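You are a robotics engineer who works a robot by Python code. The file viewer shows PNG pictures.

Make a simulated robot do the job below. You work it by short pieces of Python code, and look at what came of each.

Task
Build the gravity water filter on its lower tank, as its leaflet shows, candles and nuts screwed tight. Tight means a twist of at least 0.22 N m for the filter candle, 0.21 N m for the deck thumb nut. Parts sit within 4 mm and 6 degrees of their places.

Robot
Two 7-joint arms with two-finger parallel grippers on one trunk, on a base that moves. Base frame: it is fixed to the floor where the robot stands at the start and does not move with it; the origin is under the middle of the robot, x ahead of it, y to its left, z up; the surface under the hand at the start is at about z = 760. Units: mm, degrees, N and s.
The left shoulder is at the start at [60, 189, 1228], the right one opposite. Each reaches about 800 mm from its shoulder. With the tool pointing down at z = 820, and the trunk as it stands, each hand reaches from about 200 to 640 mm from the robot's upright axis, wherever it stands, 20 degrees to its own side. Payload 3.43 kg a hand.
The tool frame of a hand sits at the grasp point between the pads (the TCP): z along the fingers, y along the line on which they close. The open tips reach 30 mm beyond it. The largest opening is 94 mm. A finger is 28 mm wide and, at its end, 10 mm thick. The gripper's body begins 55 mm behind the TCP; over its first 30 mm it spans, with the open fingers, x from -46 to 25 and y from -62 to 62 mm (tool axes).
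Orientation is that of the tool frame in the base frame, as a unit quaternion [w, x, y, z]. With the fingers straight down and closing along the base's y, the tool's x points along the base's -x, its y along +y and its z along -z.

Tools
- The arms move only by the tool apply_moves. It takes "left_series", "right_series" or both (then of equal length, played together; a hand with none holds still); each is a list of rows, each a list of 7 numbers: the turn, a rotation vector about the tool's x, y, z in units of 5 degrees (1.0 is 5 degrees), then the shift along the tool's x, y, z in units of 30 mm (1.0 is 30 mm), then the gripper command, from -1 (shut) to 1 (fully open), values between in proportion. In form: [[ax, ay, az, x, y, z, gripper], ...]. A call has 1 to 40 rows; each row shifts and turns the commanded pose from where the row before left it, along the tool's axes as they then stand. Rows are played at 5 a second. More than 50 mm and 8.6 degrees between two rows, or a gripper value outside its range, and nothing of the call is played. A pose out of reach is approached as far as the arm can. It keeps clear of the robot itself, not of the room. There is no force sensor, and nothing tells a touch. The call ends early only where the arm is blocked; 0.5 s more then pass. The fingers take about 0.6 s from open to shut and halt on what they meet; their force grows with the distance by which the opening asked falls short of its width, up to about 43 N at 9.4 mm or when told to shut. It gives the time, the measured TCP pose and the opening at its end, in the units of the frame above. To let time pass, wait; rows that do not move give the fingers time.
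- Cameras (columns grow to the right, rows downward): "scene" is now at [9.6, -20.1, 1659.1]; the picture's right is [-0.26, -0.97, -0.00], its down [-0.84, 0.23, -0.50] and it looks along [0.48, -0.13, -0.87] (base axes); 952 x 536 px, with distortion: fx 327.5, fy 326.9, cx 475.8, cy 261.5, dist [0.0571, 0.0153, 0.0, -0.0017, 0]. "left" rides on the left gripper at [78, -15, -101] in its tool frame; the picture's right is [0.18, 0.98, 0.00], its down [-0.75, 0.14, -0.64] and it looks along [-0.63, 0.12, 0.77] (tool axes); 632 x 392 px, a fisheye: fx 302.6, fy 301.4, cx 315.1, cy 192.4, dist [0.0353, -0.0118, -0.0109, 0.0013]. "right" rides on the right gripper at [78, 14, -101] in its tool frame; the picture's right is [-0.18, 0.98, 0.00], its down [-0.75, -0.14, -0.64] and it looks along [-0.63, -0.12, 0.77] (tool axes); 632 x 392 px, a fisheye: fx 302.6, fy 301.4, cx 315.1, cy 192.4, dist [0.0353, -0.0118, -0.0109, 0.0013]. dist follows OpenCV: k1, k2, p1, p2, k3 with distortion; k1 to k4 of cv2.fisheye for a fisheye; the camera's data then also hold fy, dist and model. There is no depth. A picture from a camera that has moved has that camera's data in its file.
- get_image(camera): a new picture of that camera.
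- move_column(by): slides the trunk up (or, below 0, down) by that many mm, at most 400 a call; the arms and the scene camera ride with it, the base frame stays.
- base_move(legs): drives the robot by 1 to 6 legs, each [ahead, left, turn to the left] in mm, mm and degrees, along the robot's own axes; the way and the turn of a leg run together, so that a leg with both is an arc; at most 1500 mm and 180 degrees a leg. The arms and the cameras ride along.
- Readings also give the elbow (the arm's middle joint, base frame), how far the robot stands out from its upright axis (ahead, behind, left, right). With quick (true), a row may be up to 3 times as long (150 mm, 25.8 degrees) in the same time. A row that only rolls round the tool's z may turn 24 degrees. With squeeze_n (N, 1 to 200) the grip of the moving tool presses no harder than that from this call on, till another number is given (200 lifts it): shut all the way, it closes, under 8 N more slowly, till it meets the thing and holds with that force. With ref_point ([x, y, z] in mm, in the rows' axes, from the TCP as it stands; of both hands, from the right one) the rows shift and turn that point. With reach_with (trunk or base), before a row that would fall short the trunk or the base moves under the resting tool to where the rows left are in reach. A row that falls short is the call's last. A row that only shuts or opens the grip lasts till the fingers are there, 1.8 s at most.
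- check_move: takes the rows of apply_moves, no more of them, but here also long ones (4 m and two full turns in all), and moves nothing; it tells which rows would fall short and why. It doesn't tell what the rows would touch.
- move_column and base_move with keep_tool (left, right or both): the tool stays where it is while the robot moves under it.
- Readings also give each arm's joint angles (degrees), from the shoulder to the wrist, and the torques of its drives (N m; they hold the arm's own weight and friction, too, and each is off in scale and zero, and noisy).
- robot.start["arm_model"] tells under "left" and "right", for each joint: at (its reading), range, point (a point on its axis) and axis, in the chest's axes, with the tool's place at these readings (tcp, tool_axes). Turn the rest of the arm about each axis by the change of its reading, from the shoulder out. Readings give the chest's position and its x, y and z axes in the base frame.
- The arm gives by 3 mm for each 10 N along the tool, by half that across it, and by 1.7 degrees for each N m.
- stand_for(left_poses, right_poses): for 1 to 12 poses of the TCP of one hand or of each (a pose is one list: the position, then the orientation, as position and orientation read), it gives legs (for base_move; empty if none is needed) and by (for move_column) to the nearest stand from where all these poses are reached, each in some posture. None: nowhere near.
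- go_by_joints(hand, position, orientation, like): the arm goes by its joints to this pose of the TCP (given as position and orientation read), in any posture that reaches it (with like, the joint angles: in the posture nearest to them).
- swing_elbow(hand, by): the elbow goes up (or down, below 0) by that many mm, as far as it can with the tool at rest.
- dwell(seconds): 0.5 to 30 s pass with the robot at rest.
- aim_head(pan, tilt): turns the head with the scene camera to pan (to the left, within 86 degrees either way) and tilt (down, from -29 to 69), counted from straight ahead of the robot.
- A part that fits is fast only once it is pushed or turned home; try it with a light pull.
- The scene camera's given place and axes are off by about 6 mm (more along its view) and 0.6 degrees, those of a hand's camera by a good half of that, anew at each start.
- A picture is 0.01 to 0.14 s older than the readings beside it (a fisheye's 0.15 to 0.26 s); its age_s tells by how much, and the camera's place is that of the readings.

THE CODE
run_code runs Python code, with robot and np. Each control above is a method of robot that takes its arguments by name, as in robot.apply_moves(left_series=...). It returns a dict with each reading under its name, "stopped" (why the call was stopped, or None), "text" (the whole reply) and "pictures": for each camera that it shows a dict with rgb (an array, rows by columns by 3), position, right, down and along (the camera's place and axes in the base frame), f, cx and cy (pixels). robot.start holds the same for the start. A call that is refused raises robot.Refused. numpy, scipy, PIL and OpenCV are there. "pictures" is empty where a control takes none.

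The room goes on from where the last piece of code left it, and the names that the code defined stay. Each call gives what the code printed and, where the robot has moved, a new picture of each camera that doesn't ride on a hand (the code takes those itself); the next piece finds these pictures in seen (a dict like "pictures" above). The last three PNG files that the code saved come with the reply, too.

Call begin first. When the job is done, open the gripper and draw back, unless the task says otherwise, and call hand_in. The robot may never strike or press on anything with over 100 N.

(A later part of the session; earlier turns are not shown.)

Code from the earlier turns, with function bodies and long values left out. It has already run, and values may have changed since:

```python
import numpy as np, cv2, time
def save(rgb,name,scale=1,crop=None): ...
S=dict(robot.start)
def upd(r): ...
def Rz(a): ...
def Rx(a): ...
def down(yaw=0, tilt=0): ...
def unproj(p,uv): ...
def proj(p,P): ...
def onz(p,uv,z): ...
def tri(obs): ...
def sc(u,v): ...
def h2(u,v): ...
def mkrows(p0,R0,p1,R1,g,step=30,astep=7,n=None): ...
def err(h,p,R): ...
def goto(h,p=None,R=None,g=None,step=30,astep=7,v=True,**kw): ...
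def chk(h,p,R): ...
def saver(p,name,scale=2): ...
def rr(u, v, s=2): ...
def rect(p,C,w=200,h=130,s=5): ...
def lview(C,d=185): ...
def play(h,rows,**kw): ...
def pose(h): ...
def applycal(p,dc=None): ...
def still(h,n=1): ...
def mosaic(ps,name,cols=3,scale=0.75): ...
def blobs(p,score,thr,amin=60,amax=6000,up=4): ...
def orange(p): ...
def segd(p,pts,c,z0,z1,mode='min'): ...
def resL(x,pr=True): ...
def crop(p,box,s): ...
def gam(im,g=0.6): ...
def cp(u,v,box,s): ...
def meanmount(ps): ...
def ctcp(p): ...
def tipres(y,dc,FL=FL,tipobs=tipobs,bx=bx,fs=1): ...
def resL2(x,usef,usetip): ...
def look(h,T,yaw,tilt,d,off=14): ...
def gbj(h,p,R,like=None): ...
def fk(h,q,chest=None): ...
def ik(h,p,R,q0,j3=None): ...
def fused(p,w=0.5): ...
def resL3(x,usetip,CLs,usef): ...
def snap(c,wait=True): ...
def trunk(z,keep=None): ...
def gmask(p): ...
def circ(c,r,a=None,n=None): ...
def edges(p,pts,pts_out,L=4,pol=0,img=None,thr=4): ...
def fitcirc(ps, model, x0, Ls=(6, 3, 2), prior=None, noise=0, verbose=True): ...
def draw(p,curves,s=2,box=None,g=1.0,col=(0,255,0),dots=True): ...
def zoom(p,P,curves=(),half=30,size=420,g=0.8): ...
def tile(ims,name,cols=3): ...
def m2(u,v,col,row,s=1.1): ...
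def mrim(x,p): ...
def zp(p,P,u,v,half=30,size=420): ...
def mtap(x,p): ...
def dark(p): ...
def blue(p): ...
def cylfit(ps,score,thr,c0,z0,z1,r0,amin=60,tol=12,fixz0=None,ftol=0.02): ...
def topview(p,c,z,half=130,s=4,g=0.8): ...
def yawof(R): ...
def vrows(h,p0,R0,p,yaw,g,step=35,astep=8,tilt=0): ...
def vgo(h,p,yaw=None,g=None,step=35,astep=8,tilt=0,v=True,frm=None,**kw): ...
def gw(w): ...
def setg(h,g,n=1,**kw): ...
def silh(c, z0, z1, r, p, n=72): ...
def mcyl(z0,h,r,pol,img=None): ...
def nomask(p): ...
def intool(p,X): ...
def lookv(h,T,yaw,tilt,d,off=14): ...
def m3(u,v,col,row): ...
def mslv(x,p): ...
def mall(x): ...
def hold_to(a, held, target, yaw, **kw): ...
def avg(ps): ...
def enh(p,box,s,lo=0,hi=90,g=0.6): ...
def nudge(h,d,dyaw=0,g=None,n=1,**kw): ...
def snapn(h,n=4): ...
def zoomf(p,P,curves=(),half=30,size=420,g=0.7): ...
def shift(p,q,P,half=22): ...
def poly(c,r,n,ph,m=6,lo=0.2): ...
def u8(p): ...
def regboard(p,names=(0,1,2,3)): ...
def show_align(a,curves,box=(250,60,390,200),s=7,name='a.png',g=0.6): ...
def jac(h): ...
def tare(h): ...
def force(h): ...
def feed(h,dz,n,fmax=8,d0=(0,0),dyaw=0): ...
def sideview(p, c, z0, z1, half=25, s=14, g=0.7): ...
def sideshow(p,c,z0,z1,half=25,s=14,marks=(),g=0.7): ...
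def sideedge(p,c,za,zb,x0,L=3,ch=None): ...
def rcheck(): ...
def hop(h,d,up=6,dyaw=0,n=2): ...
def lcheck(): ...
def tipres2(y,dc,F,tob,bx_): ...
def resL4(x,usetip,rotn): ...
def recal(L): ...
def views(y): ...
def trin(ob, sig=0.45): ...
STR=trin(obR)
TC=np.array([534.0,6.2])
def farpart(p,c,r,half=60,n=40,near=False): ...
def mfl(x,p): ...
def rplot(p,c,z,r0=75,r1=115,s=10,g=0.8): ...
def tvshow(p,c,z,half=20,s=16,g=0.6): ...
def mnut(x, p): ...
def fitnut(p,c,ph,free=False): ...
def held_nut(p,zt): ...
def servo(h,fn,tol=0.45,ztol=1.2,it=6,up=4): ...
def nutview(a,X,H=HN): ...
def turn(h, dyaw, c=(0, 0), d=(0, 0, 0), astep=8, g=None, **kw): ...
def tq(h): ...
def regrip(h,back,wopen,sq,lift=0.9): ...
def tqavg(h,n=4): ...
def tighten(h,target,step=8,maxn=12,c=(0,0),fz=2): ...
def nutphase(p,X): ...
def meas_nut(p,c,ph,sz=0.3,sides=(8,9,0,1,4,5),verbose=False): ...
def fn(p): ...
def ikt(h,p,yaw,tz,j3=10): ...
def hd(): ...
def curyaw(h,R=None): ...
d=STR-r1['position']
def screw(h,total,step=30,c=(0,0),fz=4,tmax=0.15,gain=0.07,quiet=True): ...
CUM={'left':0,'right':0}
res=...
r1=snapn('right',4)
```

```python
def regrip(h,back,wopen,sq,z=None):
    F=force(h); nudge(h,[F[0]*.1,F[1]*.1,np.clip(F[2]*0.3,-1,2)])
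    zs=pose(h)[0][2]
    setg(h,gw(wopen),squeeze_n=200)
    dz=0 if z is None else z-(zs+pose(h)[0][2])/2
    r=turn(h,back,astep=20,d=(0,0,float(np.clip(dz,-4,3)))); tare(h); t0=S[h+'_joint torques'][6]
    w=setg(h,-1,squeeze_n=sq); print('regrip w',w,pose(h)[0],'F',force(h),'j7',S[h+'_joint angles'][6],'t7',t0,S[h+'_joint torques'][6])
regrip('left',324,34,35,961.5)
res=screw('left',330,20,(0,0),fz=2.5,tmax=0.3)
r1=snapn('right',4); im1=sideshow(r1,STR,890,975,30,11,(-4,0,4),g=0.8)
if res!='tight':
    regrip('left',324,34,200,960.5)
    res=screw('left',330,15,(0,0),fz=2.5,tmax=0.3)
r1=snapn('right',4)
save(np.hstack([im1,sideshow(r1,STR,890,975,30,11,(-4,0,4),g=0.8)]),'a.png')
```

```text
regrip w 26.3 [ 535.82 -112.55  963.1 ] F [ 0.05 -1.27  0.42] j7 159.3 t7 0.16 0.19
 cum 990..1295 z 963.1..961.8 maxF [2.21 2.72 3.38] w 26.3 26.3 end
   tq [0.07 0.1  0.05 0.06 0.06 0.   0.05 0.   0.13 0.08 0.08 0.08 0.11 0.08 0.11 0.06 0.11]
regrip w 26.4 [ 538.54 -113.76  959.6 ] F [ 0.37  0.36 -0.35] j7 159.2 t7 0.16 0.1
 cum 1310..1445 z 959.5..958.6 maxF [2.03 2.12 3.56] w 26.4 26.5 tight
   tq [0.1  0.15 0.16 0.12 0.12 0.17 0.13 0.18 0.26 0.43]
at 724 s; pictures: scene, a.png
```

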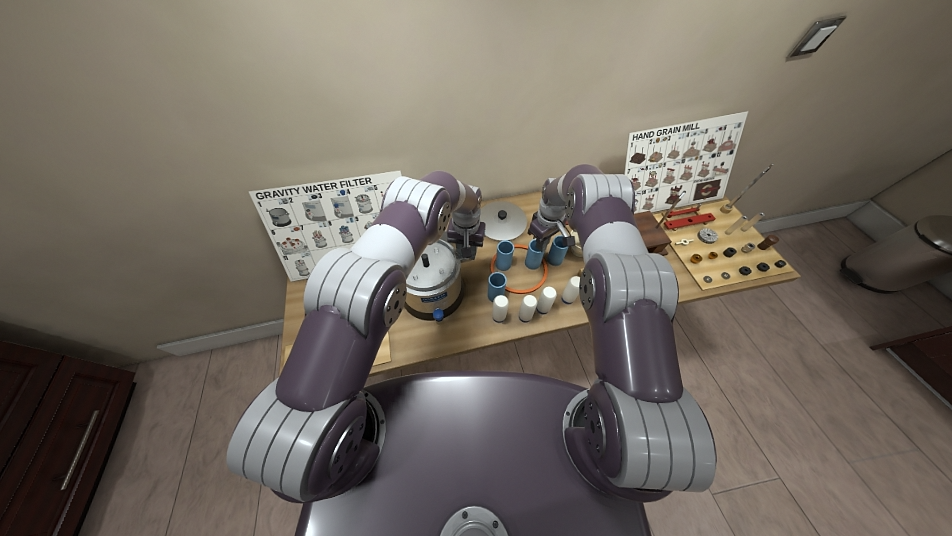

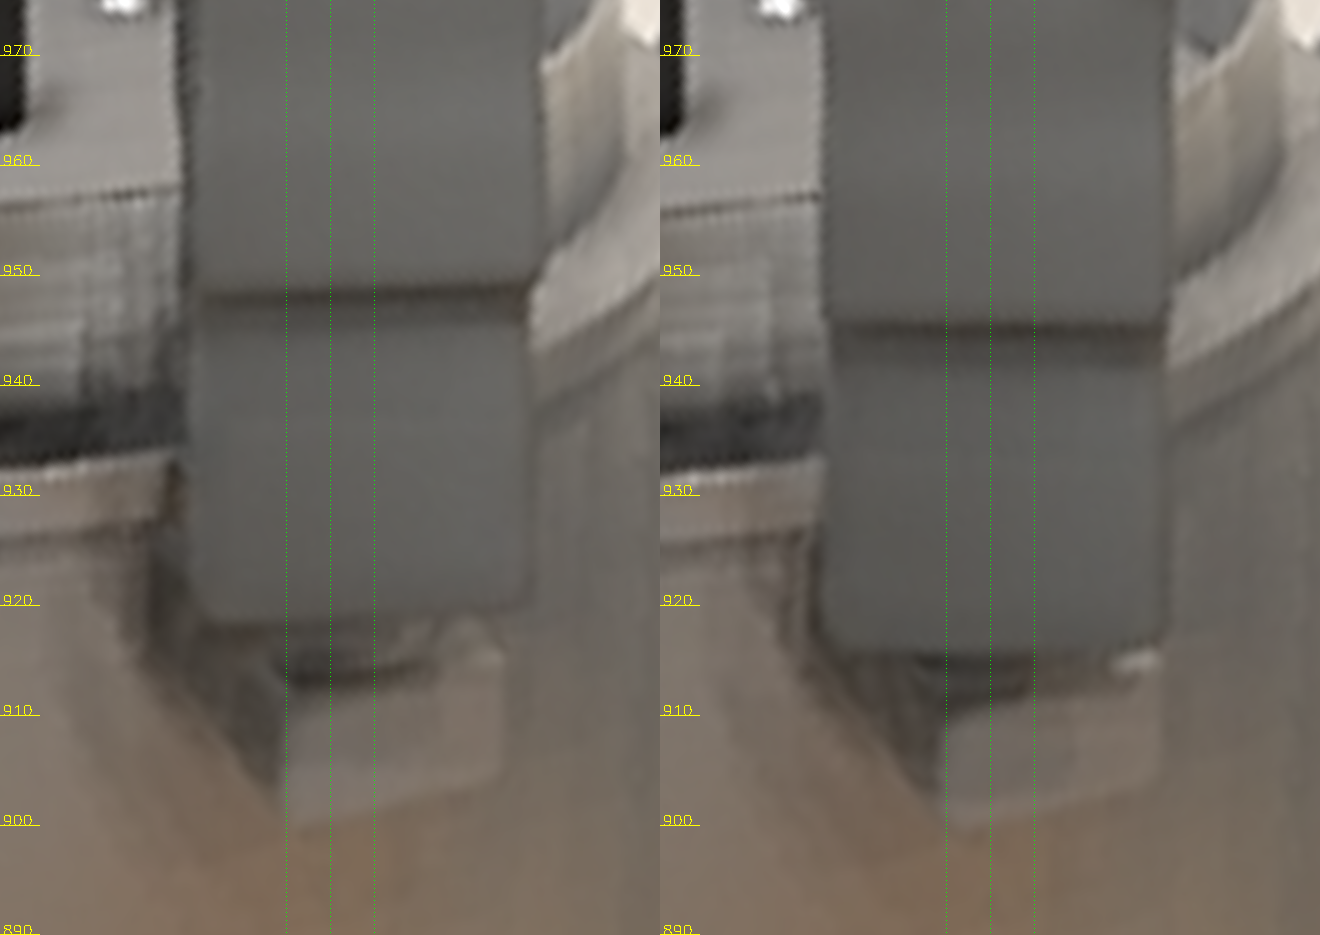

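```python
def nphase(X,z=941,ph=None):
    p=snapn('left',2); yaw=yawof(p['est'][1]); x=meas_nut(p,[X[0],X[1],z],yaw+(2 if ph is None else ph),sz=1.0); return (x[3]-yaw+18)%36-18,x,p
lag,x,p=nphase(STR); print(lag,x)
for i in range(4):
    turn('left',-5,astep=5); t=tq('left'); lag,x,p=nphase(STR,ph=lag); print('yaw %.1f'%curyaw('left'),'tq %.2f'%t,S['left_gripper_width'],force('left'),'lag %.1f'%lag,x)
    if t>0.62: break
save(tvshow(p,STR[:2],941,20,g=0.5),'a.png')
```

```text
3.2111376998550085 [ 537.11 -113.6   941.16  -20.45]
yaw -28.8 tq 0.32 26.4 [-0.98  1.27  3.05] lag 9.7 [ 536.7  -112.9   940.96  -19.11]
yaw -33.6 tq 0.25 26.4 [0.63 0.43 2.07] lag 13.0 [ 536.68 -113.27  940.74  -20.64]
yaw -38.6 tq 0.33 26.4 [-0.37  0.22  2.58] lag 18.0 [ 536.47 -112.77  941.71  -20.63]
yaw -43.3 tq 0.46 26.5 [ 3.38 -0.4  -0.89] lag 18.0 [ 536.77 -113.76  941.    -25.15]
at 728 s; pictures: scene, a.png
```

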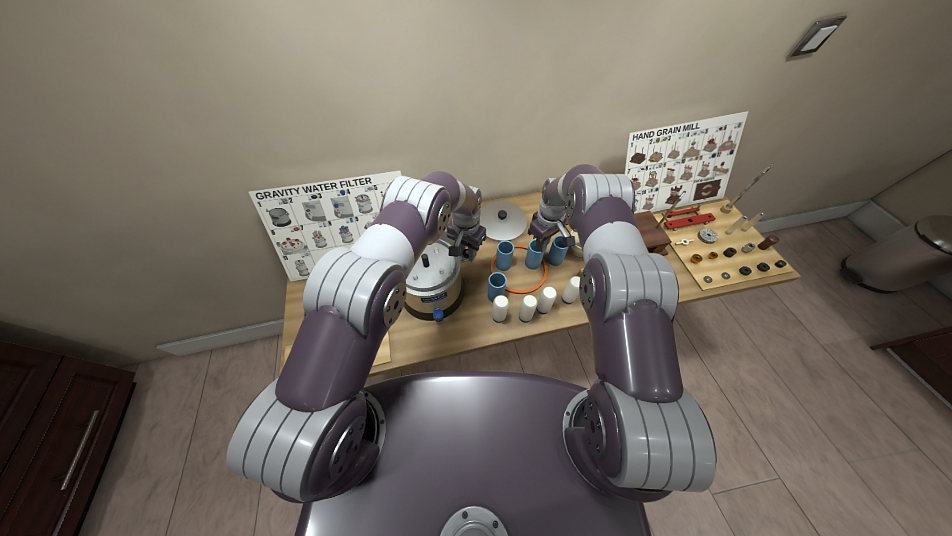

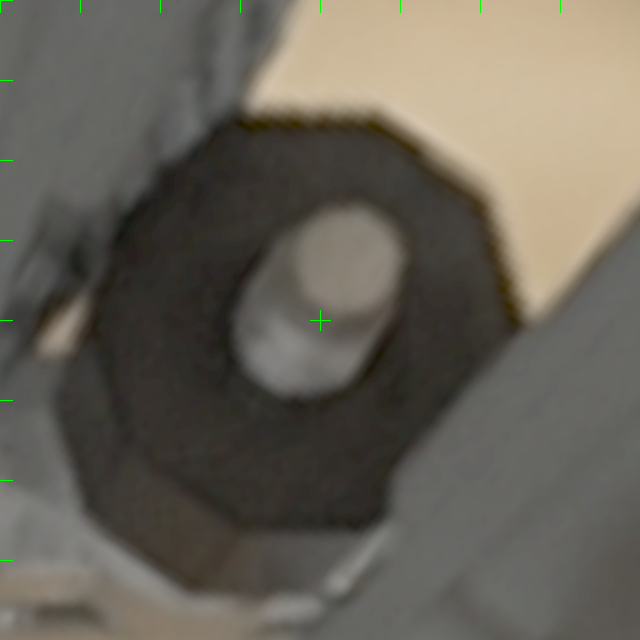

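```python
def nutworld(X,ph,z=941):
    p=snapn('left',3); x=meas_nut(p,[X[0],X[1],z],ph,sz=1.0); return x,p
regrip('left',22+72,34,200,959.5)
x,p=nutworld(STR,-21+72); print(curyaw('left'),x)
turn('left',-36,astep=8); print('tq %.2f'%tq('left'),S['left_gripper_width'],force('left'))
setg('left',gw(36)); x2,p2=nutworld(STR,x[3]-36-5); print(curyaw('left'),x2)
save(np.hstack([tvshow(q,STR[:2],941,20,g=0.5) for q in (p,p2)]),'a.png')
```

```text
regrip w 26.1 [ 537.73 -113.32  958.7 ] F [-1.24  0.2   0.27] j7 82.7 t7 0.13 0.13
49.961951402174726 [ 537.42 -112.66  940.96   52.19]
tq 0.64 26.2 [-2.71 -1.45  0.45]
14.004637397602078 [ 537.54 -114.29  941.01   17.68]
at 735 s; pictures: scene, a.png
```

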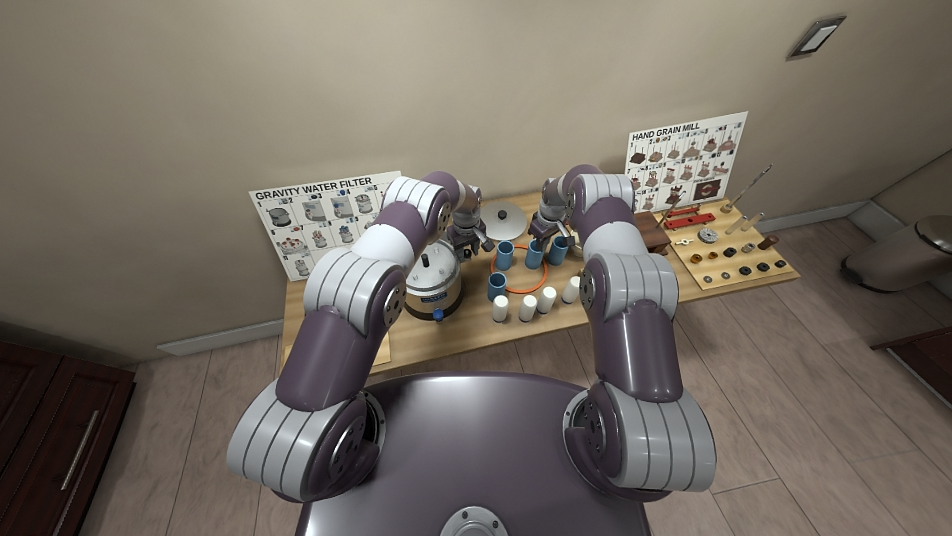

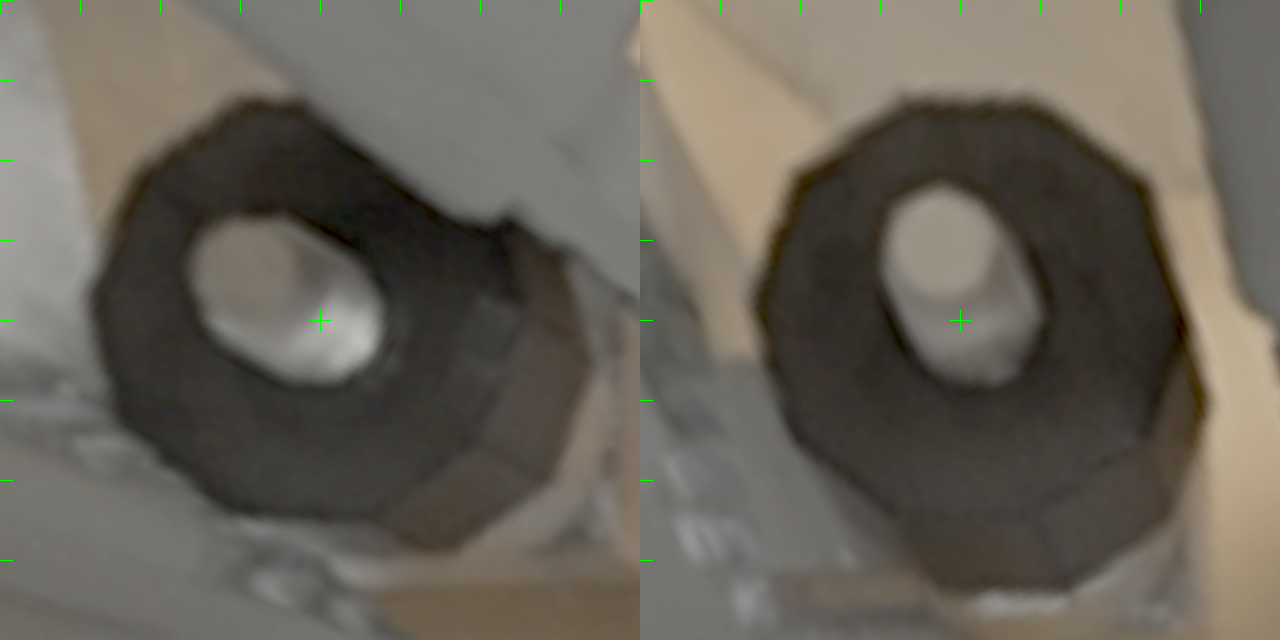

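```python
print(pose('left'),pose('right'))
```

```text
(array([ 536.59, -114.83,  958.7 ]), array([[-0.97, -0.24,  0.  ],
       [-0.24,  0.97, -0.  ],
       [-0.  , -0.  , -1.  ]])) (array([ 514.47, -335.41,  949.  ]), array([[-0.93, -0.38,  0.  ],
       [-0.38,  0.93, -0.  ],
       [-0.  , -0.  , -1.  ]]))
at 735 s; pictures: none, as the robot has not moved
```

```python
nudge('left',[0,0,60],n=3)
print(pose('left')[0])
```

```text
[ 538.72 -115.08 1020.2 ]
at 736 s; pictures: scene
```

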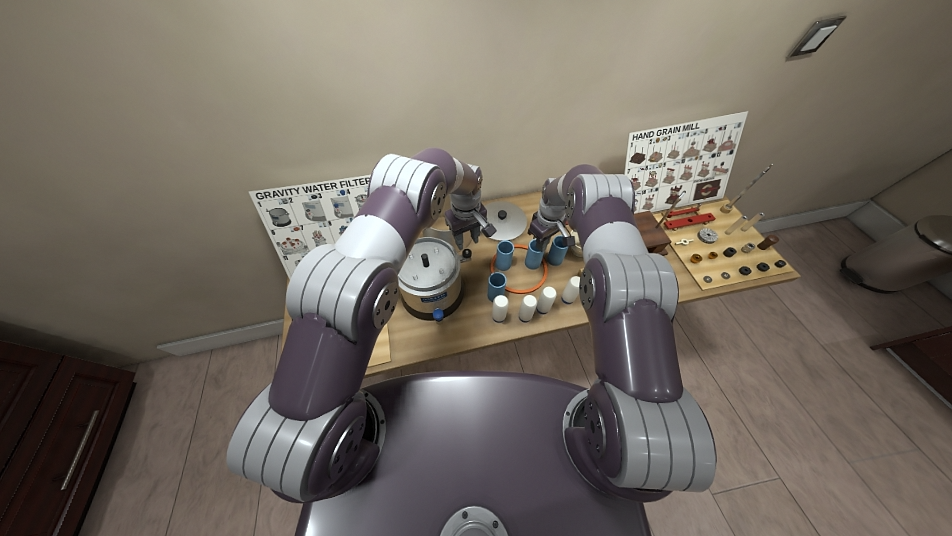

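```python
nudge('right',[-20,0,70],n=3)
r=upd(robot.base_move(legs=[[0,0,14]])); print(r['stopped'], hd())
print(pose('left')[0],pose('right')[0],S['chest position'])
```

```text
None -0.10000000000000142
[ 548.59   19.38 1019.3 ] [ 559.89 -205.39 1019.7 ] [3.2, -2.4, 1308.4]
at 739 s; pictures: scene
```

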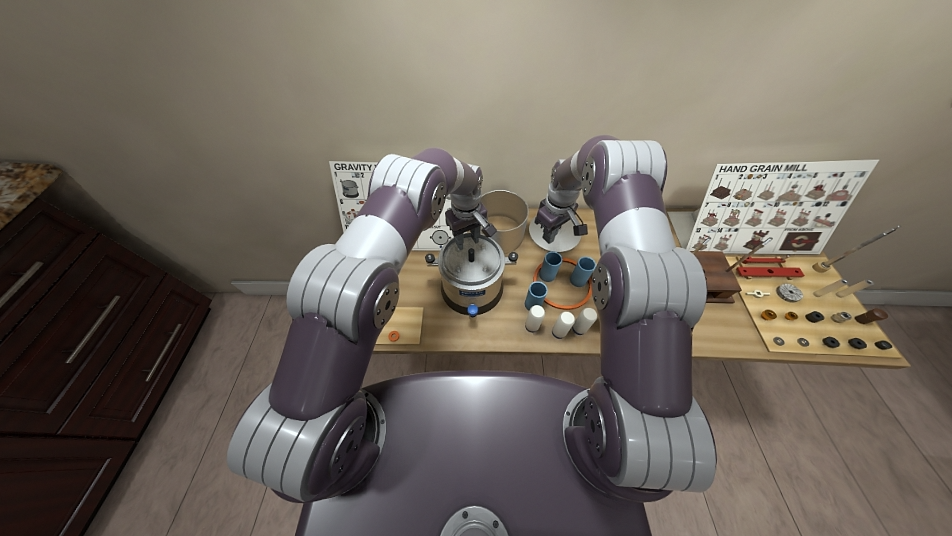

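```python
TC=np.array([534.0,6.2])
DS=[]
vgo('left',[530,6,1022],0,g=1); DS.append(snapn('left',2))
for (x,y,z,yw) in [(500,6,1022,0),(515,40,1022,-40),(525,-10,1022,40),(520,30,1022,-85)]:
    vgo('left',[x,y,z],yw); DS.append(snapn('left',2))
ST4=[TC+(Rz(1.3)@np.array([sx*36,sy*36,0]))[:2] for sx,sy in[(-1,1),(-1,-1),(1,1),(1,-1)]]
print(ST4)
tile([draw(u8(p),[circ([*s,941],5.5) for s in ST4],1.2) for p in DS],'a.png',2)
```

```text
left at [ 531.49    6.18 1021.9 ] err [ 1.49  0.18 -0.1 ] [ 0.    0.   -0.09] w 93.8 j [-21.1, 54.9, 21.0, 61.3, 0.0, 42.8, 21.2]
left at [ 498.54    6.06 1021.6 ] err [-1.46  0.06 -0.4 ] [ 0.02 -0.11  0.02] w 93.8 j [-22.4, 48.3, 25.6, 69.1, -0.1, 36.7, 22.6]
left at [ 515.88   38.75 1022.2 ] err [ 0.88 -1.25  0.2 ] [-0.21  0.15  0.07] w 93.8 j [-18.0, 49.3, 24.9, 67.8, 0.3, 37.8, -22.1]
left at [ 523.41   -9.88 1021.1 ] err [-1.59  0.12 -0.9 ] [-0.06  0.1   0.  ] w 93.8 j [-23.0, 55.0, 21.2, 61.0, 0.2, 42.8, 63.0]
left at [ 521.93   30.25 1023.3 ] err [1.93 0.25 1.3 ] [ 0.39 -0.24 -0.1 ] w 93.8 j [-19.1, 50.7, 24.0, 65.8, -0.8, 39.2, -65.3]
[array([497.19,  41.37]), array([498.83, -30.61]), array([569.17,  43.01]), array([570.81, -28.97])]
at 751 s; pictures: scene, a.png
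```

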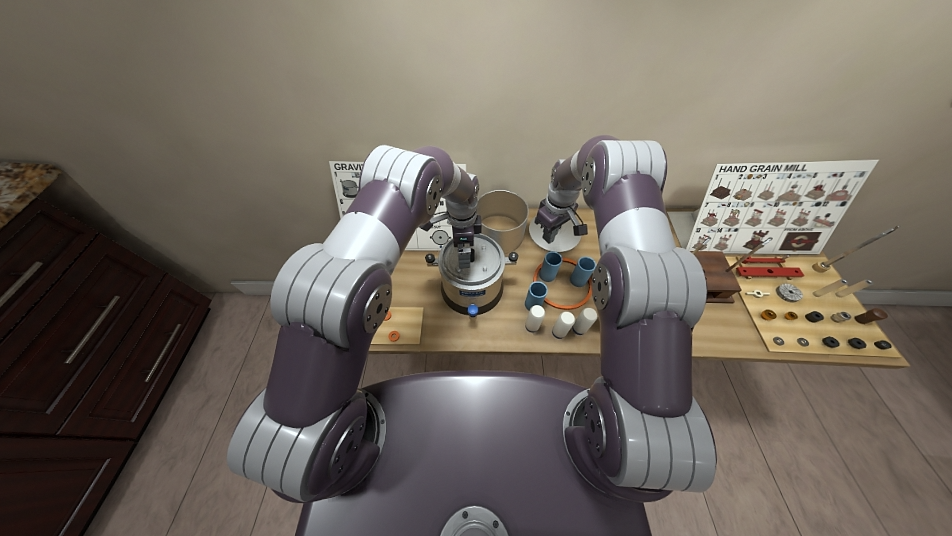

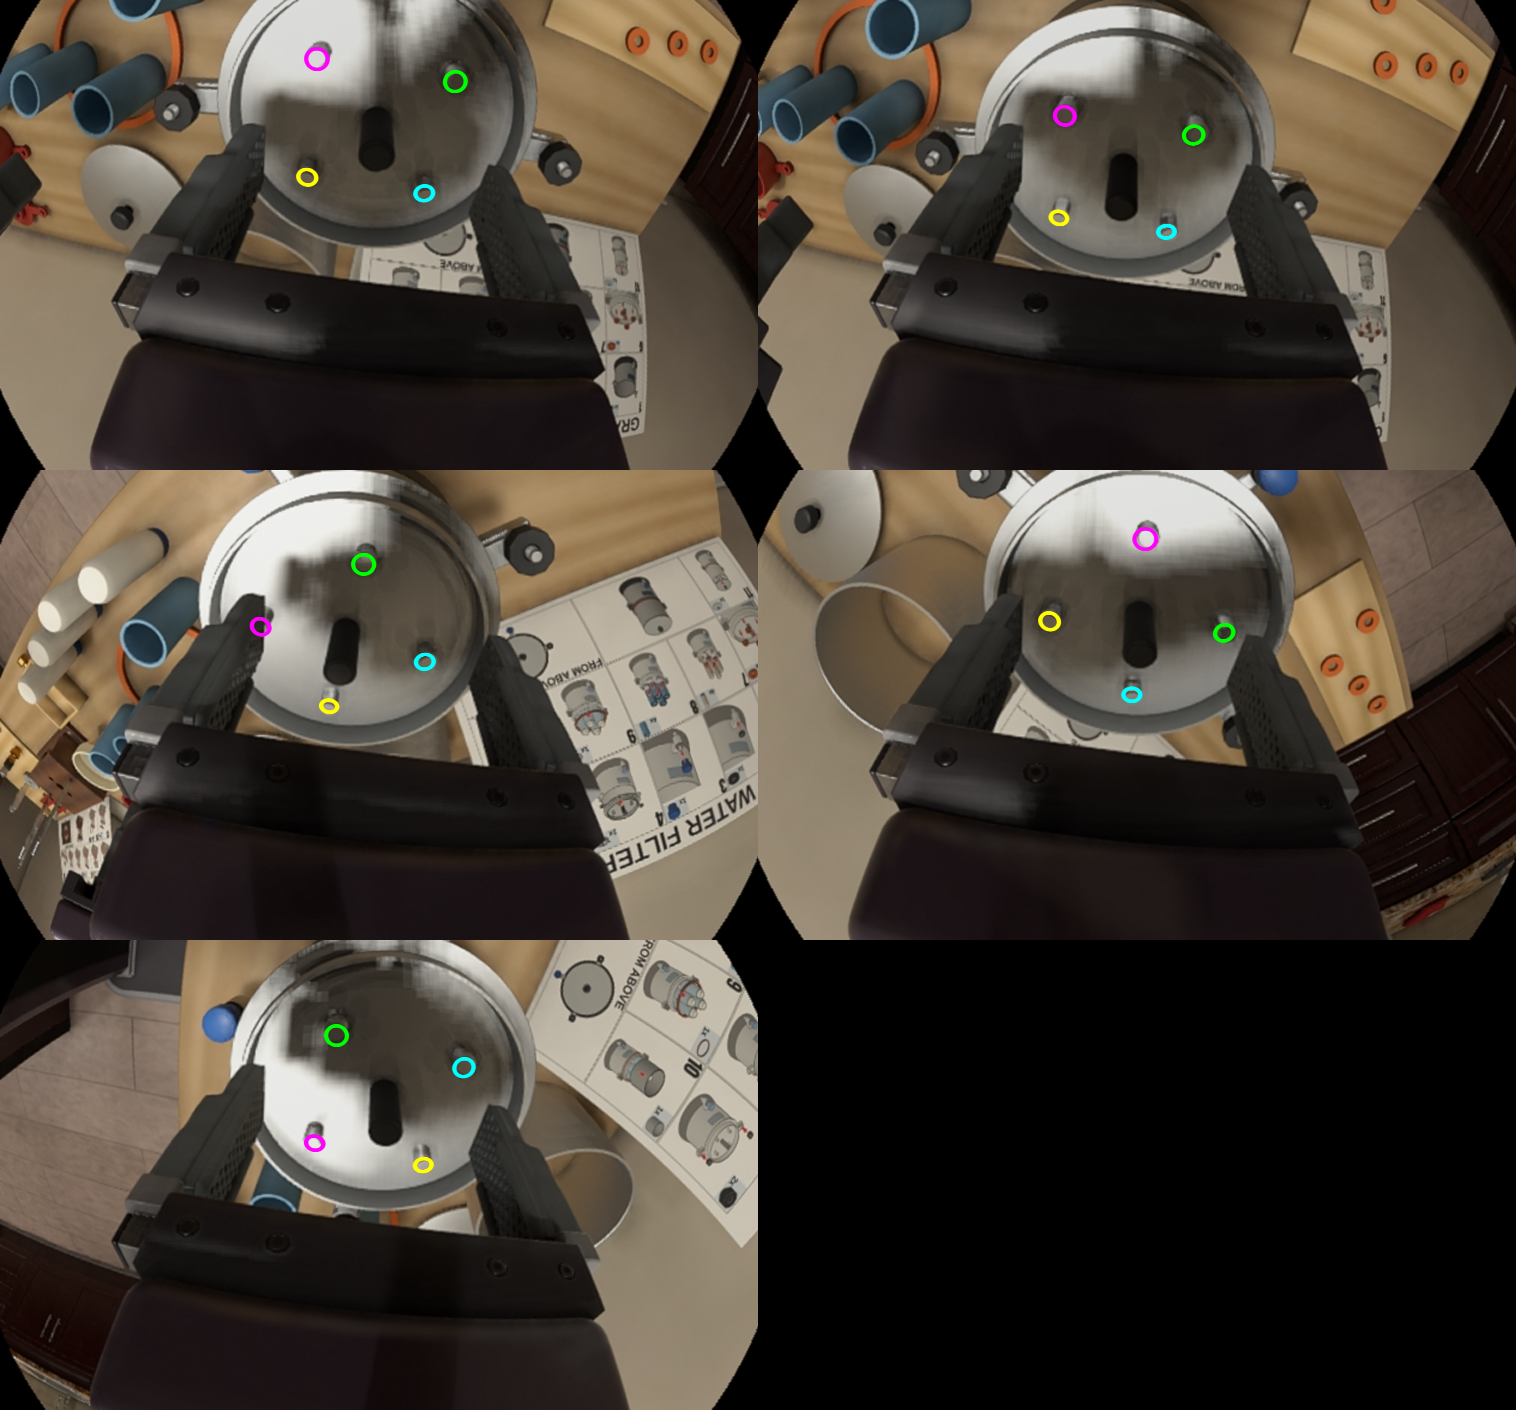

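```python
def enhz(p,P,curves=(),half=22,size=300):
    q=u8(p); u=np.round(proj(p,P)[0]).astype(int)
    x0,y0=max(u[0]-half,0),max(u[1]-half,0)
    c=p['rgb'][y0:u[1]+half,x0:u[0]+half].astype(float)
    if c.size==0: return np.zeros((size,size,3),np.uint8)
    lo,hi=np.percentile(c,1),np.percentile(c,99.5)
    q=dict(q); q['rgb']=np.clip((p['rgb'].astype(float)-lo)/(hi-lo+1e-6)*240+8,0,255).astype(np.uint8)
    return zoom(q,P,curves,half,size,0.8)
tile([enhz(p,[*s,935],[circ([*s,941],5,np.linspace(0,6.28,12,endpoint=False))]) for s in ST4 for p in DS],'a.png',5)
```

```text
at 751 s; pictures: a.png
```

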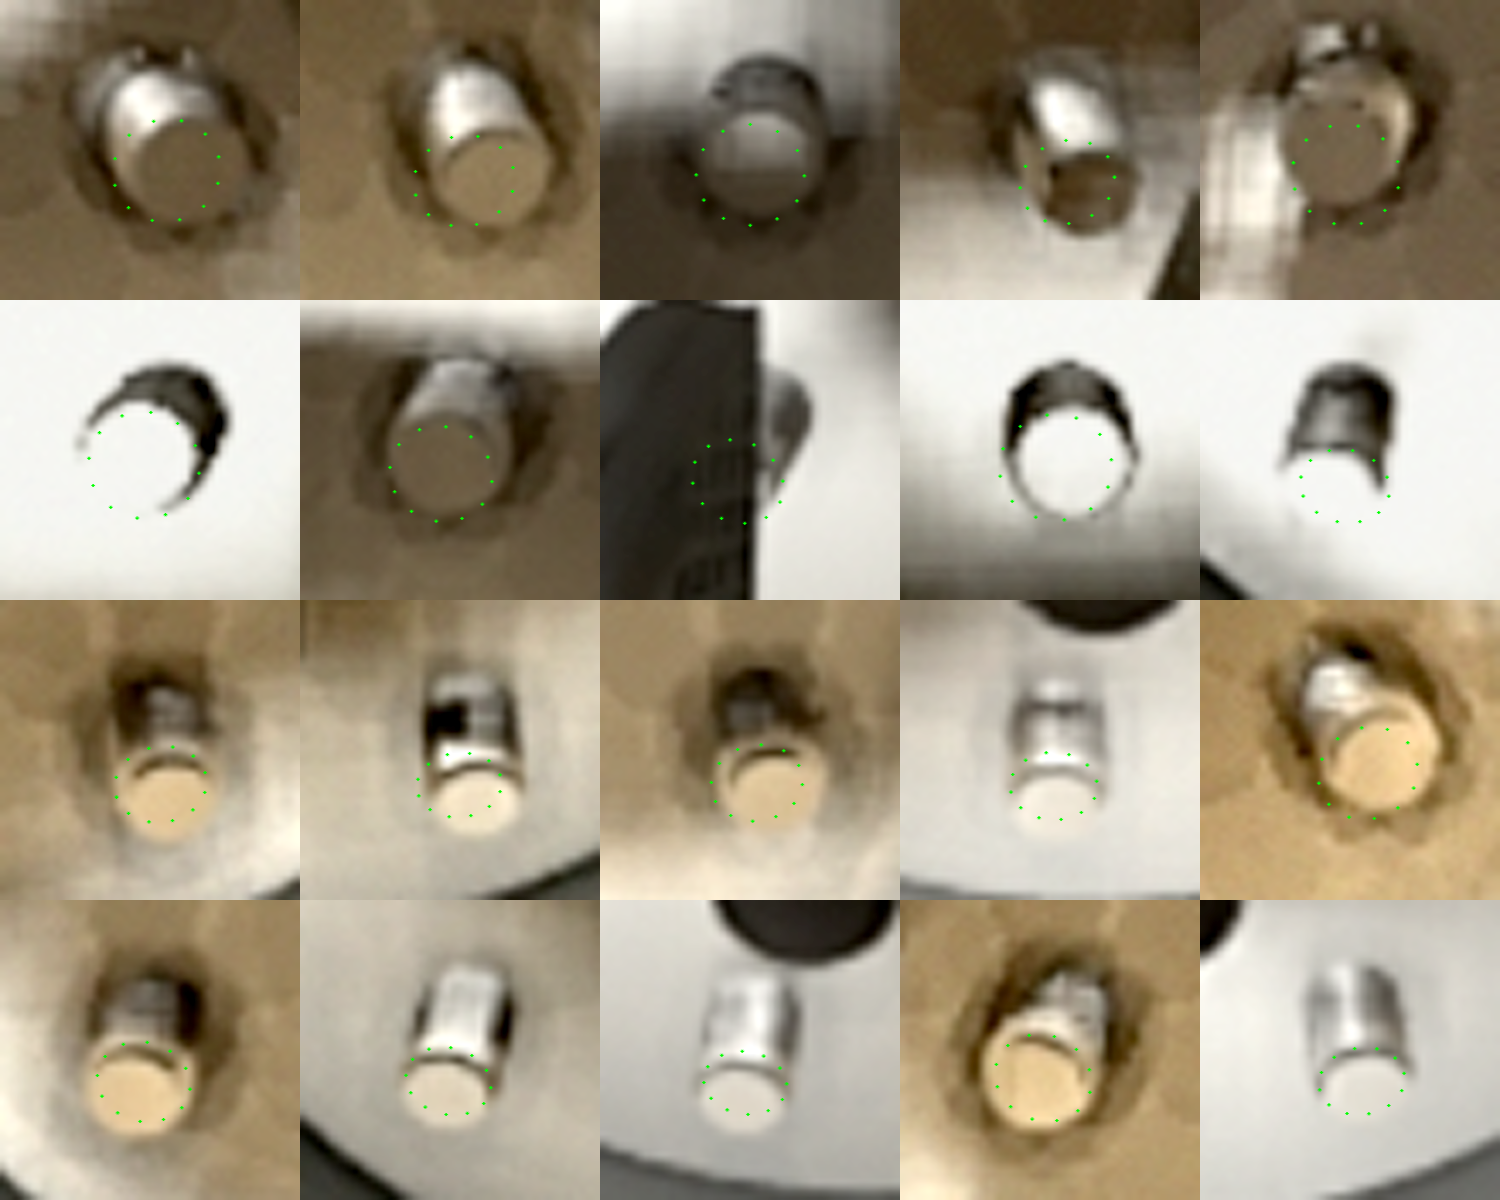

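```python
clk=[[(182,172),(490,178),(760,165),(1090,192),(1338,152)],
[(140,460),(445,467),None,(1070,463),(1335,488)],
[(170,805),(476,805),(770,795),(1057,808),(1385,768)],
[(135,1097),(447,1096),(742,1103),(1035,1080),(1365,1090)]]
OB=[[None if c is None else zp(p,[*s,935],c[0],c[1],22,300) for p,c in zip(DS,row)] for s,row in zip(ST4,clk)]
STD=[trin([(p,u) for p,u in zip(DS,row) if u is not None]) for row in OB]
STD=np.array(STD); print(STD.mean(0), STD[:,:2]-STD[:,:2].mean(0))
# collar top, post top fits
def mcol(x,p): 
    return [(circ(x[:3],85),circ(x[:3],86),0),(circ(x[:3],82),circ(x[:3],83),0)]
def mpost(x,p): return [silh(x,x[2]-20,x[2],8.75,p,48)+(1,)]
for p in DS:
    x=fitcirc([p],lambda x,q:[(circ([x[0],x[1],970],8.75,np.radians(np.linspace(-90,90,30)+180+np.degrees(np.arctan2(q['position'][1]-TC[1],q['position'][0]-TC[0])))),circ([x[0],x[1],970],9.75,np.radians(np.linspace(-90,90,30)+180+np.degrees(np.arctan2(q['position'][1]-TC[1],q['position'][0]-TC[0])))),1)],[*TC],(5,3,2))
tile([enhz(p,[*TC,960],[circ([*TC,970],8.75,np.linspace(0,6.28,16,endpoint=False))],40) for p in DS],'a.png',5)
```

```text
[496.17  43.25 941.93] res [1.4 0.6 0.8 0.6 0.7] sd [0.31 0.34 0.78]
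[497.75 -30.39 942.03] res [1.  0.5 0.6 0.2] sd [0.33 0.35 0.79]
[569.88  44.48 943.28] res [0.6 0.8 0.6 0.2 0.5] sd [0.46 0.32 0.71]
[571.23 -29.24 943.05] res [0.4 0.7 0.9 1.2 0.7] sd [0.48 0.36 0.88]
[533.76   7.02 942.57] [[-37.58  36.23]
 [-36.01 -37.42]
 [ 36.12  37.46]
 [ 37.47 -36.27]]
fit [534.36   6.89] n 30 med px 0.1 inl 1.0
fit [534.14   7.59] n 30 med px 0.07 inl 1.0
fit [534.6   6. ] n 30 med px 0.11 inl 1.0
fit [533.75   7.55] n 30 med px 0.11 inl 1.0
fit [533.55   7.1 ] n 30 med px 0.1 inl 1.0
at 751 s; pictures: a.png
```

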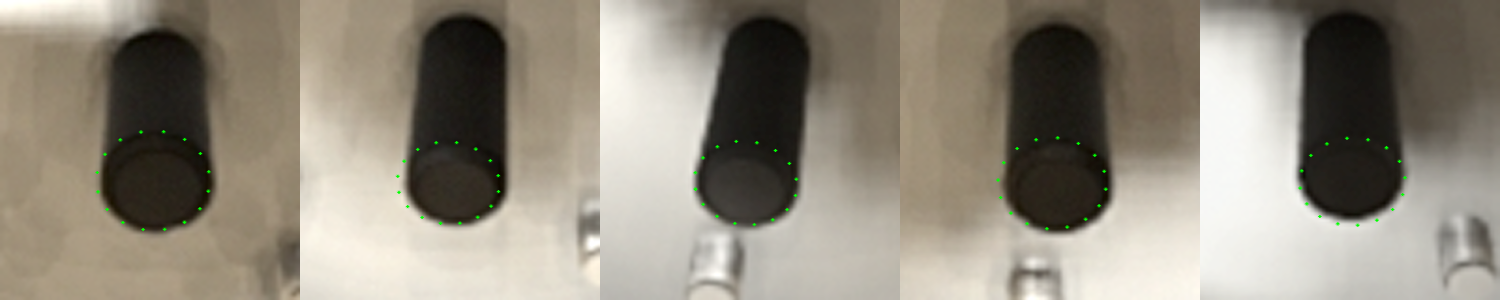

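```python
TC=np.array([533.9,7.0])
STD=np.array([[*(TC+(Rz(1.0)@np.array([sx*36.8,sy*36.8,0]))[:2]),942.5] for sx,sy in[(-1,1),(-1,-1),(1,1),(1,-1)]])
print(STD)
print({k:v for k,v in S.items() if k not in('text','pictures')})
OW=np.array([[427.0,273.0],[403.4,332.4],[386.7,391.5],[360.1,239.7]])
for tz in (1150,1200,1250,1290):
    print(tz)
    for k,yw in zip(range(4),(-45,45,45,-45)):
        print('  stud',k,ikt('left',[*STD[k,:2],960],yw,tz,20),ikt('left',[*STD[k,:2],1010],yw,tz,20)[1])
    for k in range(4): print('  w',k,ikt('left',[*OW[k],799],0,tz,20))
```

```text
[[496.46  43.15 942.5 ]
 [497.75 -30.44 942.5 ]
 [570.05  44.44 942.5 ]
 [571.34 -29.15 942.5 ]]
{'stopped': None, 't': 751.1, 'left_position': [497.8, -159.0, 1022.4], 'left_orientation': [-0.001, 0.798, 0.602, 0.004], 'left_gripper_width': 93.8, 'left_joint angles': [-19.1, 50.8, 24.0, 65.8, -0.8, 39.2, -65.0], 'left_joint torques': [-1.16, -17.62, -10.54, -1.86, 0.06, -0.08, 0.22], 'left_elbow': [341.9, -29.2, 1415.4], 'right_position': [449.2, -392.0, 1019.8], 'right_orientation': [0.001, -0.132, 0.991, -0.001], 'right_gripper_width': 0.1, 'right_joint angles': [1.6, 57.7, 13.5, 68.4, -0.1, 40.1, -38.0], 'right_joint torques': [0.15, -17.24, -9.28, -3.64, 0.13, 0.05, -0.02], 'right_elbow': [259.6, -309.9, 1410.5], 'trunk travel left (down, up)': [-879.0, 111.0], 'robot x, y, heading': [-1.9, -1.2, -21.2], 'stands out': [609.0, 265.0, 272.0, 267.0], 'chest position': [3.4, -1.1, 1307.4], 'chest axes': [[0.9325, -0.3612, -0.0026], [0.3612, 0.9325, 0.0005], [0.0022, -0.0015, 1.0]], 'head pan, tilt': [0.1, 58.1], 'arm_model': {'left': {'at': [-15.24, 32.3, 19.69, 91.58, 0.0, 36.41, 15.24], 'range': [[-129.0, 129.0], [-18.0, 155.0], [-26.0, 95.0], [2.0, 147.0], [-164.0, 164.0], [-115.0, 55.0], [-172.0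, 172.0]], 'point': [[58.5, 190.1, -99.7], [58.3, 190.2, 0.3], [140.0, 168.1, 134.6], [281.2, 129.7, 205.3], [357.8, 108.8, 156.4], [463.4, 79.9, 8.5], [463.5, 79.8, -61.5]], 'axis': [[-0.0014, 0.0011, 1.0], [0.2628, 0.9648, -0.0008], [0.2628, 0.9648, -0.0008], [0.2628, 0.9648, -0.0008], [-0.5741, 0.157, 0.8036], [0.2629, 0.9648, -0.0007], [-0.0016, 0.0012, 1.0]], 'slides': [False, False, False, False, False, False, False], 'tcp': [463.7, 79.7, -196.5], 'tool_axes': [[-1.0, 0.0, -0.0016], [0.0, 1.0, -0.0012], [0.0016, -0.0012, -1.0]]}, 'right': {'at': [53.88, 18.18, 14.87, 109.59, 0.01, 37.34, -53.87], 'range': [[-129.0, 129.0], [-18.0, 155.0], [-26.0, 95.0], [2.0, 147.0], [-164.0, 164.0], [-115.0, 55.0], [-172.0, 172.0]], 'point': [[58.5, -187.5, -99.3], [58.3, -187.4, 0.7], [87.3, -227.2, 151.6], [155.3, -320.5, 266.0], [202.6, -385.3, 218.4], [268.6, -475.6, 72.4], [268.8, -475.7, 2.4]], 'axis': [[0.0014, -0.0011, -1.0], [0.8077, 0.5895, 0.0004], [0.8077, 0.5895, 0.0004], [0.8077, 0.5895, 0.0004], [0.3589, -0.4911, -0.7937], [0.8078, 0.5895, 0.0005], [0.0017, -0.0015, -1.0]], 'slides': [False, False, False, False, False, False, False], 'tcp': [269.0, -475.9, -132.6], 'tool_axes': [[-1.0, 0.0001, -0.0017], [0.0001, 1.0, -0.0015], [0.0017, -0.0015, -1.0]]}}, "left joints allow a turn about the tool's z of": [100.0, -230.0], 'left hand out of reach, approached as far as the arm can': 'row 6 (row 6: joint 6 at its end (1 is at the shoulder); short by 9.0 mm and 3.0 degrees)', "right joints allow a turn about the tool's z of": [210.0, -130.0], 'right hand out of reach, approached as far as the arm can': 'row 5 (row 5: joint 6 at its end (1 is at the shoulder); short by 8.0 mm and 6.0 degrees)'}
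1150
  stud 0 (array([-18.56,  36.47,  20.  ,  79.71,  -0.08,  43.75, -26.21]), np.float64(0.0)) 0.0
  stud 1 (array([-26.72,  41.22,  20.  ,  69.52,  -0.08,  49.21,  71.94]), np.float64(0.0)) 0.04
  stud 2 (array([-15.86,  56.54,   1.81,  66.48,  -0.06,  55.  ,  61.07]), np.float64(0.3)) 8.06
  stud 3 (array([-23.16,  65.87, -11.37,  67.8 ,  -0.07,  55.  , -21.63]), np.float64(7.3)) 14.92
  w 0 (array([ 12.96,  52.19,  20.  ,  96.55,  -0.11,  11.18, -12.68]), np.float64(0.0))
  w 1 (array([ 22.8 ,  51.93,  20.  ,  97.68,  -0.04,  10.31, -22.58]), np.float64(0.0))
  w 2 (array([ 31.99,  52.67,  20.  ,  94.55,   0.02,  12.7 , -31.84]), np.float64(0.0))
  w 3 (array([  9.61,  49.51,  20.  , 113.52,   0.5 ,  -3.11,  -9.93]), np.float64(0.0))
1200
  stud 0 (array([-18.56,  42.88,  20.  ,  79.35,  -0.09,  37.71, -26.2 ]), np.float64(0.0)) 0.0
  stud 1 (array([-26.71,  47.25,  20.  ,  69.14,  -0.09,  43.55,  71.95]), np.float64(0.0)) 0.0
  stud 2 (array([-15.85,  54.54,  20.  ,  52.59,  -0.06,  52.8 ,  61.06]), np.float64(0.0)) 0.3
  stud 3 (array([-23.16,  71.97,  -8.54,  60.94,  -0.07,  55.  , -21.63]), np.float64(1.59)) 7.3
  w 0 (array([ 12.96,  61.08,  20.  ,  90.72,  -0.15,   8.12, -12.64]), np.float64(0.0))
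  w 1 (array([ 22.8 ,  60.87,  20.  ,  91.84,  -0.07,   7.21, -22.56]), np.float64(0.0))
  w 2 (array([ 31.99,  61.48,  20.  ,  88.71,   0.02,   9.72, -31.84]), np.float64(0.0))
  w 3 (array([  9.61,  59.21,  20.  , 107.43,   0.23,  -6.72,  -9.67]), np.float64(0.0))
1250
  stud 0 (array([-18.55,  49.98,  20.  ,  77.22,  -0.1 ,  32.74, -26.19]), np.float64(0.0)) 0.0
  stud 1 (array([-26.7 ,  54.07,  20.  ,  66.86,  -0.1 ,  39.01,  71.95]), np.float64(0.0)) 0.0
  stud 2 (array([-15.85,  61.18,  20.  ,  49.81,  -0.07,  48.95,  61.07]), np.float64(0.0)) 0.0
  stud 3 (array([-23.15,  71.05,  10.12,  43.74,  -0.07,  55.  , -21.64]), np.float64(0.09)) 1.59
  w 0 (array([ 12.97,  70.13,  20.  ,  83.13,  -0.18,   6.65, -12.61]), np.float64(0.0))
  w 1 (array([ 22.8 ,  69.94,  20.  ,  84.27,  -0.09,   5.71, -22.54]), np.float64(0.0))
  w 2 (array([ 31.99,  70.51,  20.  ,  81.09,   0.03,   8.32, -31.84]), np.float64(0.0))
  w 3 (array([ 9.62, 68.65, 20.  , 99.78,  0.19, -8.51, -9.62]), np.float64(0.0))
1290
  stud 0 (array([-18.54,  56.09,  20.  ,  74.21,  -0.11,  29.64, -26.18]), np.float64(0.0)) 0.0
  stud 1 (array([-26.7 ,  60.05,  20.  ,  63.61,  -0.1 ,  36.29,  71.96]), np.float64(0.0)) 0.0
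  stud 2 (array([-15.85,  67.26,  20.  ,  45.69,  -0.07,  46.98,  61.07]), np.float64(0.0)) 0.0
  stud 3 (array([-23.15,  76.12,  14.47,  34.34,  -0.07,  55.  , -21.64]), np.float64(0.04)) 0.13
  w 0 (array([ 12.97,  77.57,  20.  ,  75.65,  -0.18,   6.69, -12.61]), np.float64(0.0))
  w 1 (array([ 22.8 ,  77.37,  20.  ,  76.83,  -0.09,   5.72, -22.54]), np.float64(0.0))
  w 2 (array([ 31.99,  77.96,  20.  ,  73.53,   0.03,   8.42, -31.84]), np.float64(0.0))
  w 3 (array([ 9.62, 76.08, 20.  , 92.52,  0.18, -8.68, -9.62]), np.float64(0.0))
at 751 s; pictures: none, as the robot has not moved
```

```python
vgo('right',[380,-400,1170],0)
vgo('left',[450,200,1030],0,g=gw(46))
r=upd(robot.base_move(legs=[[0,0,-9]])); print(r['stopped'], hd(), S['robot x, y, heading'])
vgo('left',[427,273,1030],0)
trunk(1140)
vgo('left',[427,273,835],0)
p=snapn('left',2)
def fitw(p,c,z0=768.6,z1=773.35,verbose=True):
    img=orange(p)*255
    return fitcirc([p],lambda x,q:[silh(x,z0,z1,15.5,q,48)+(-1,img)],c[:2],(6,3,2),verbose=verbose)
x=fitw(p,OW[0])
save(draw(u8(p),[silh(x,768.6,773.35,15.5,p,24)[0]],2),'a.png')
```

```text
right at [ 379.64 -400.77 1170.5 ] err [-0.36 -0.77  0.5 ] [-0.11 -0.02  0.13] w 0.1 j [33.1, 18.7, 18.6, 100.8, -0.2, 41.7, -33.4]
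left at [ 449.68  200.04 1028.6 ] err [-0.32  0.04 -1.4 ] [-0.11 -0.02  0.13] w 46.2 j [2.1, 30.5, 35.0, 88.9, 0.6, 25.5, -2.4]
None -9.2 [-0.4, -3.3, -30.2]
left at [ 427.84  272.85 1027.9 ] err [ 0.84 -0.15 -2.1 ] [0.2  0.15 0.15] w 46.2 j [25.1, 24.8, 38.5, 96.4, -0.1, 20.2, -15.5]
trunk 1140.5 None [428.19 272.77 877.2 ] [ 312.98 -454.53 1019.4 ]
left at [426.15 271.66 835.4 ] err [-0.85 -1.34  0.4 ] [-0.09 -0.13 -0.32] w 46.2 j [25.2, 31.1, 40.7, 92.6, 0.5, 15.4, -16.8]
fit [426.42 272.3 ] n 48 med px 0.66 inl 0.65
at 764 s; pictures: scene, a.png
```

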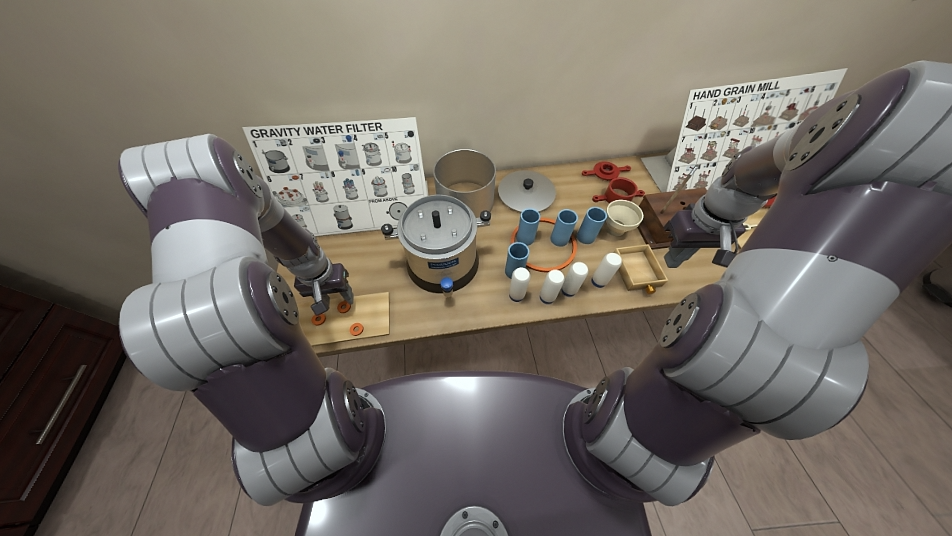

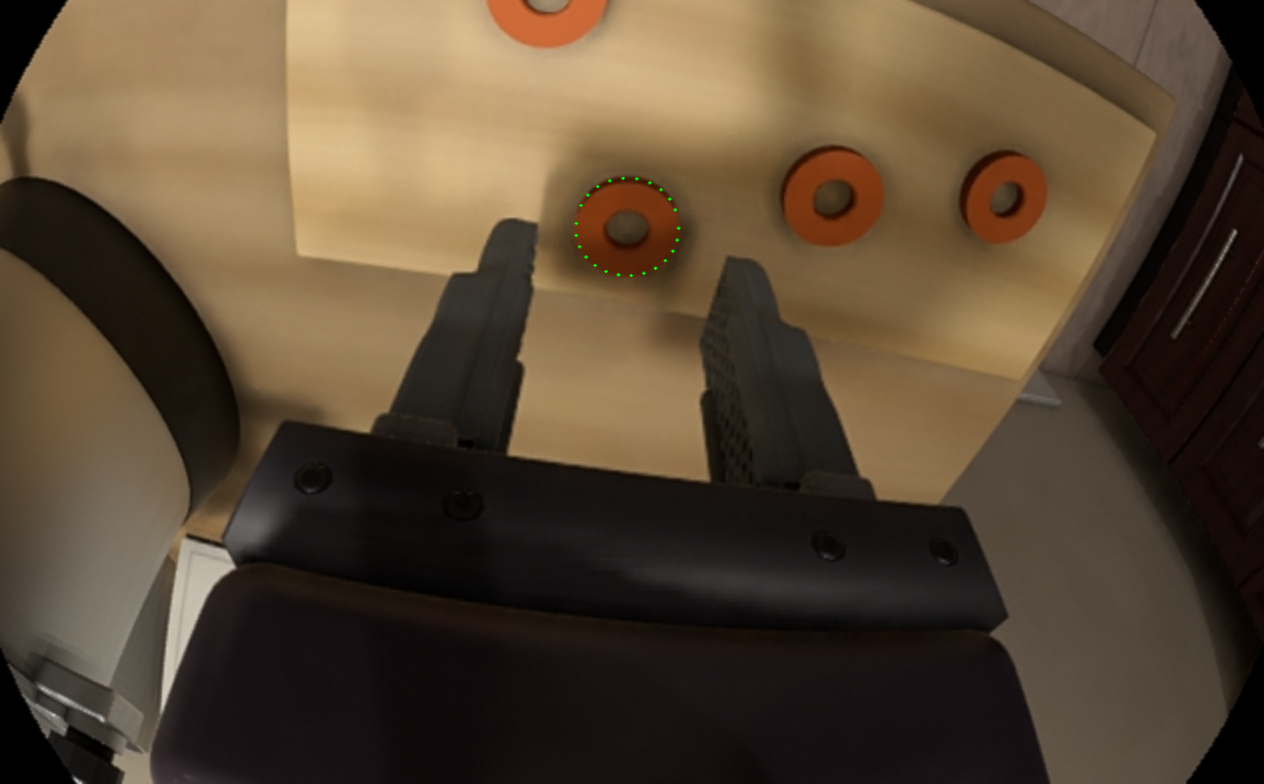

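```python
vgo('left',[426.7,272.7,803],0,frm=p['est'])
p=snapn('left',2); x=fitw(p,OW[0]); print(p['est'][0])
tare('left')
e=np.r_[x,798.8]-p['est'][0]; nudge('left',e,n=2); print(pose('left')[0],force('left'))
w=setg('left',-1,squeeze_n=20); print(w,force('left'))
p0=snapn('left',2); print(p0['est'][0]); x=fitw(p0,OW[0]); print(intool(p0,[*x,773.35]))
nudge('left',[0,0,40],n=2)
p1=snapn('left',2); print(S['left_gripper_width'])
tile([zoomf(q,q['est'][0]-[0,0,28],(),50,600) for q in(p0,p1)],'a.png',2)
```

```text
left at [427.09 272.56 802.3 ] err [ 0.39 -0.14 -0.7 ] [0.   0.   0.15] w 46.2 j [25.3, 36.9, 41.9, 88.8, 0.5, 12.3, -16.3]
fit [426.51 272.97] n 48 med px 0.94 inl 0.4
[427.   272.89 802.47]
[427.07 273.73 799.5 ] [-0.08 -0.21  0.52]
30.2 [-0.06  0.82 -0.14]
[428.43 272.96 797.82]
fit [427.66 272.77] n 32 med px 0.56 inl 0.56
[ 0.65 -0.21 24.47]
30.2
at 769 s; pictures: scene, a.png
```

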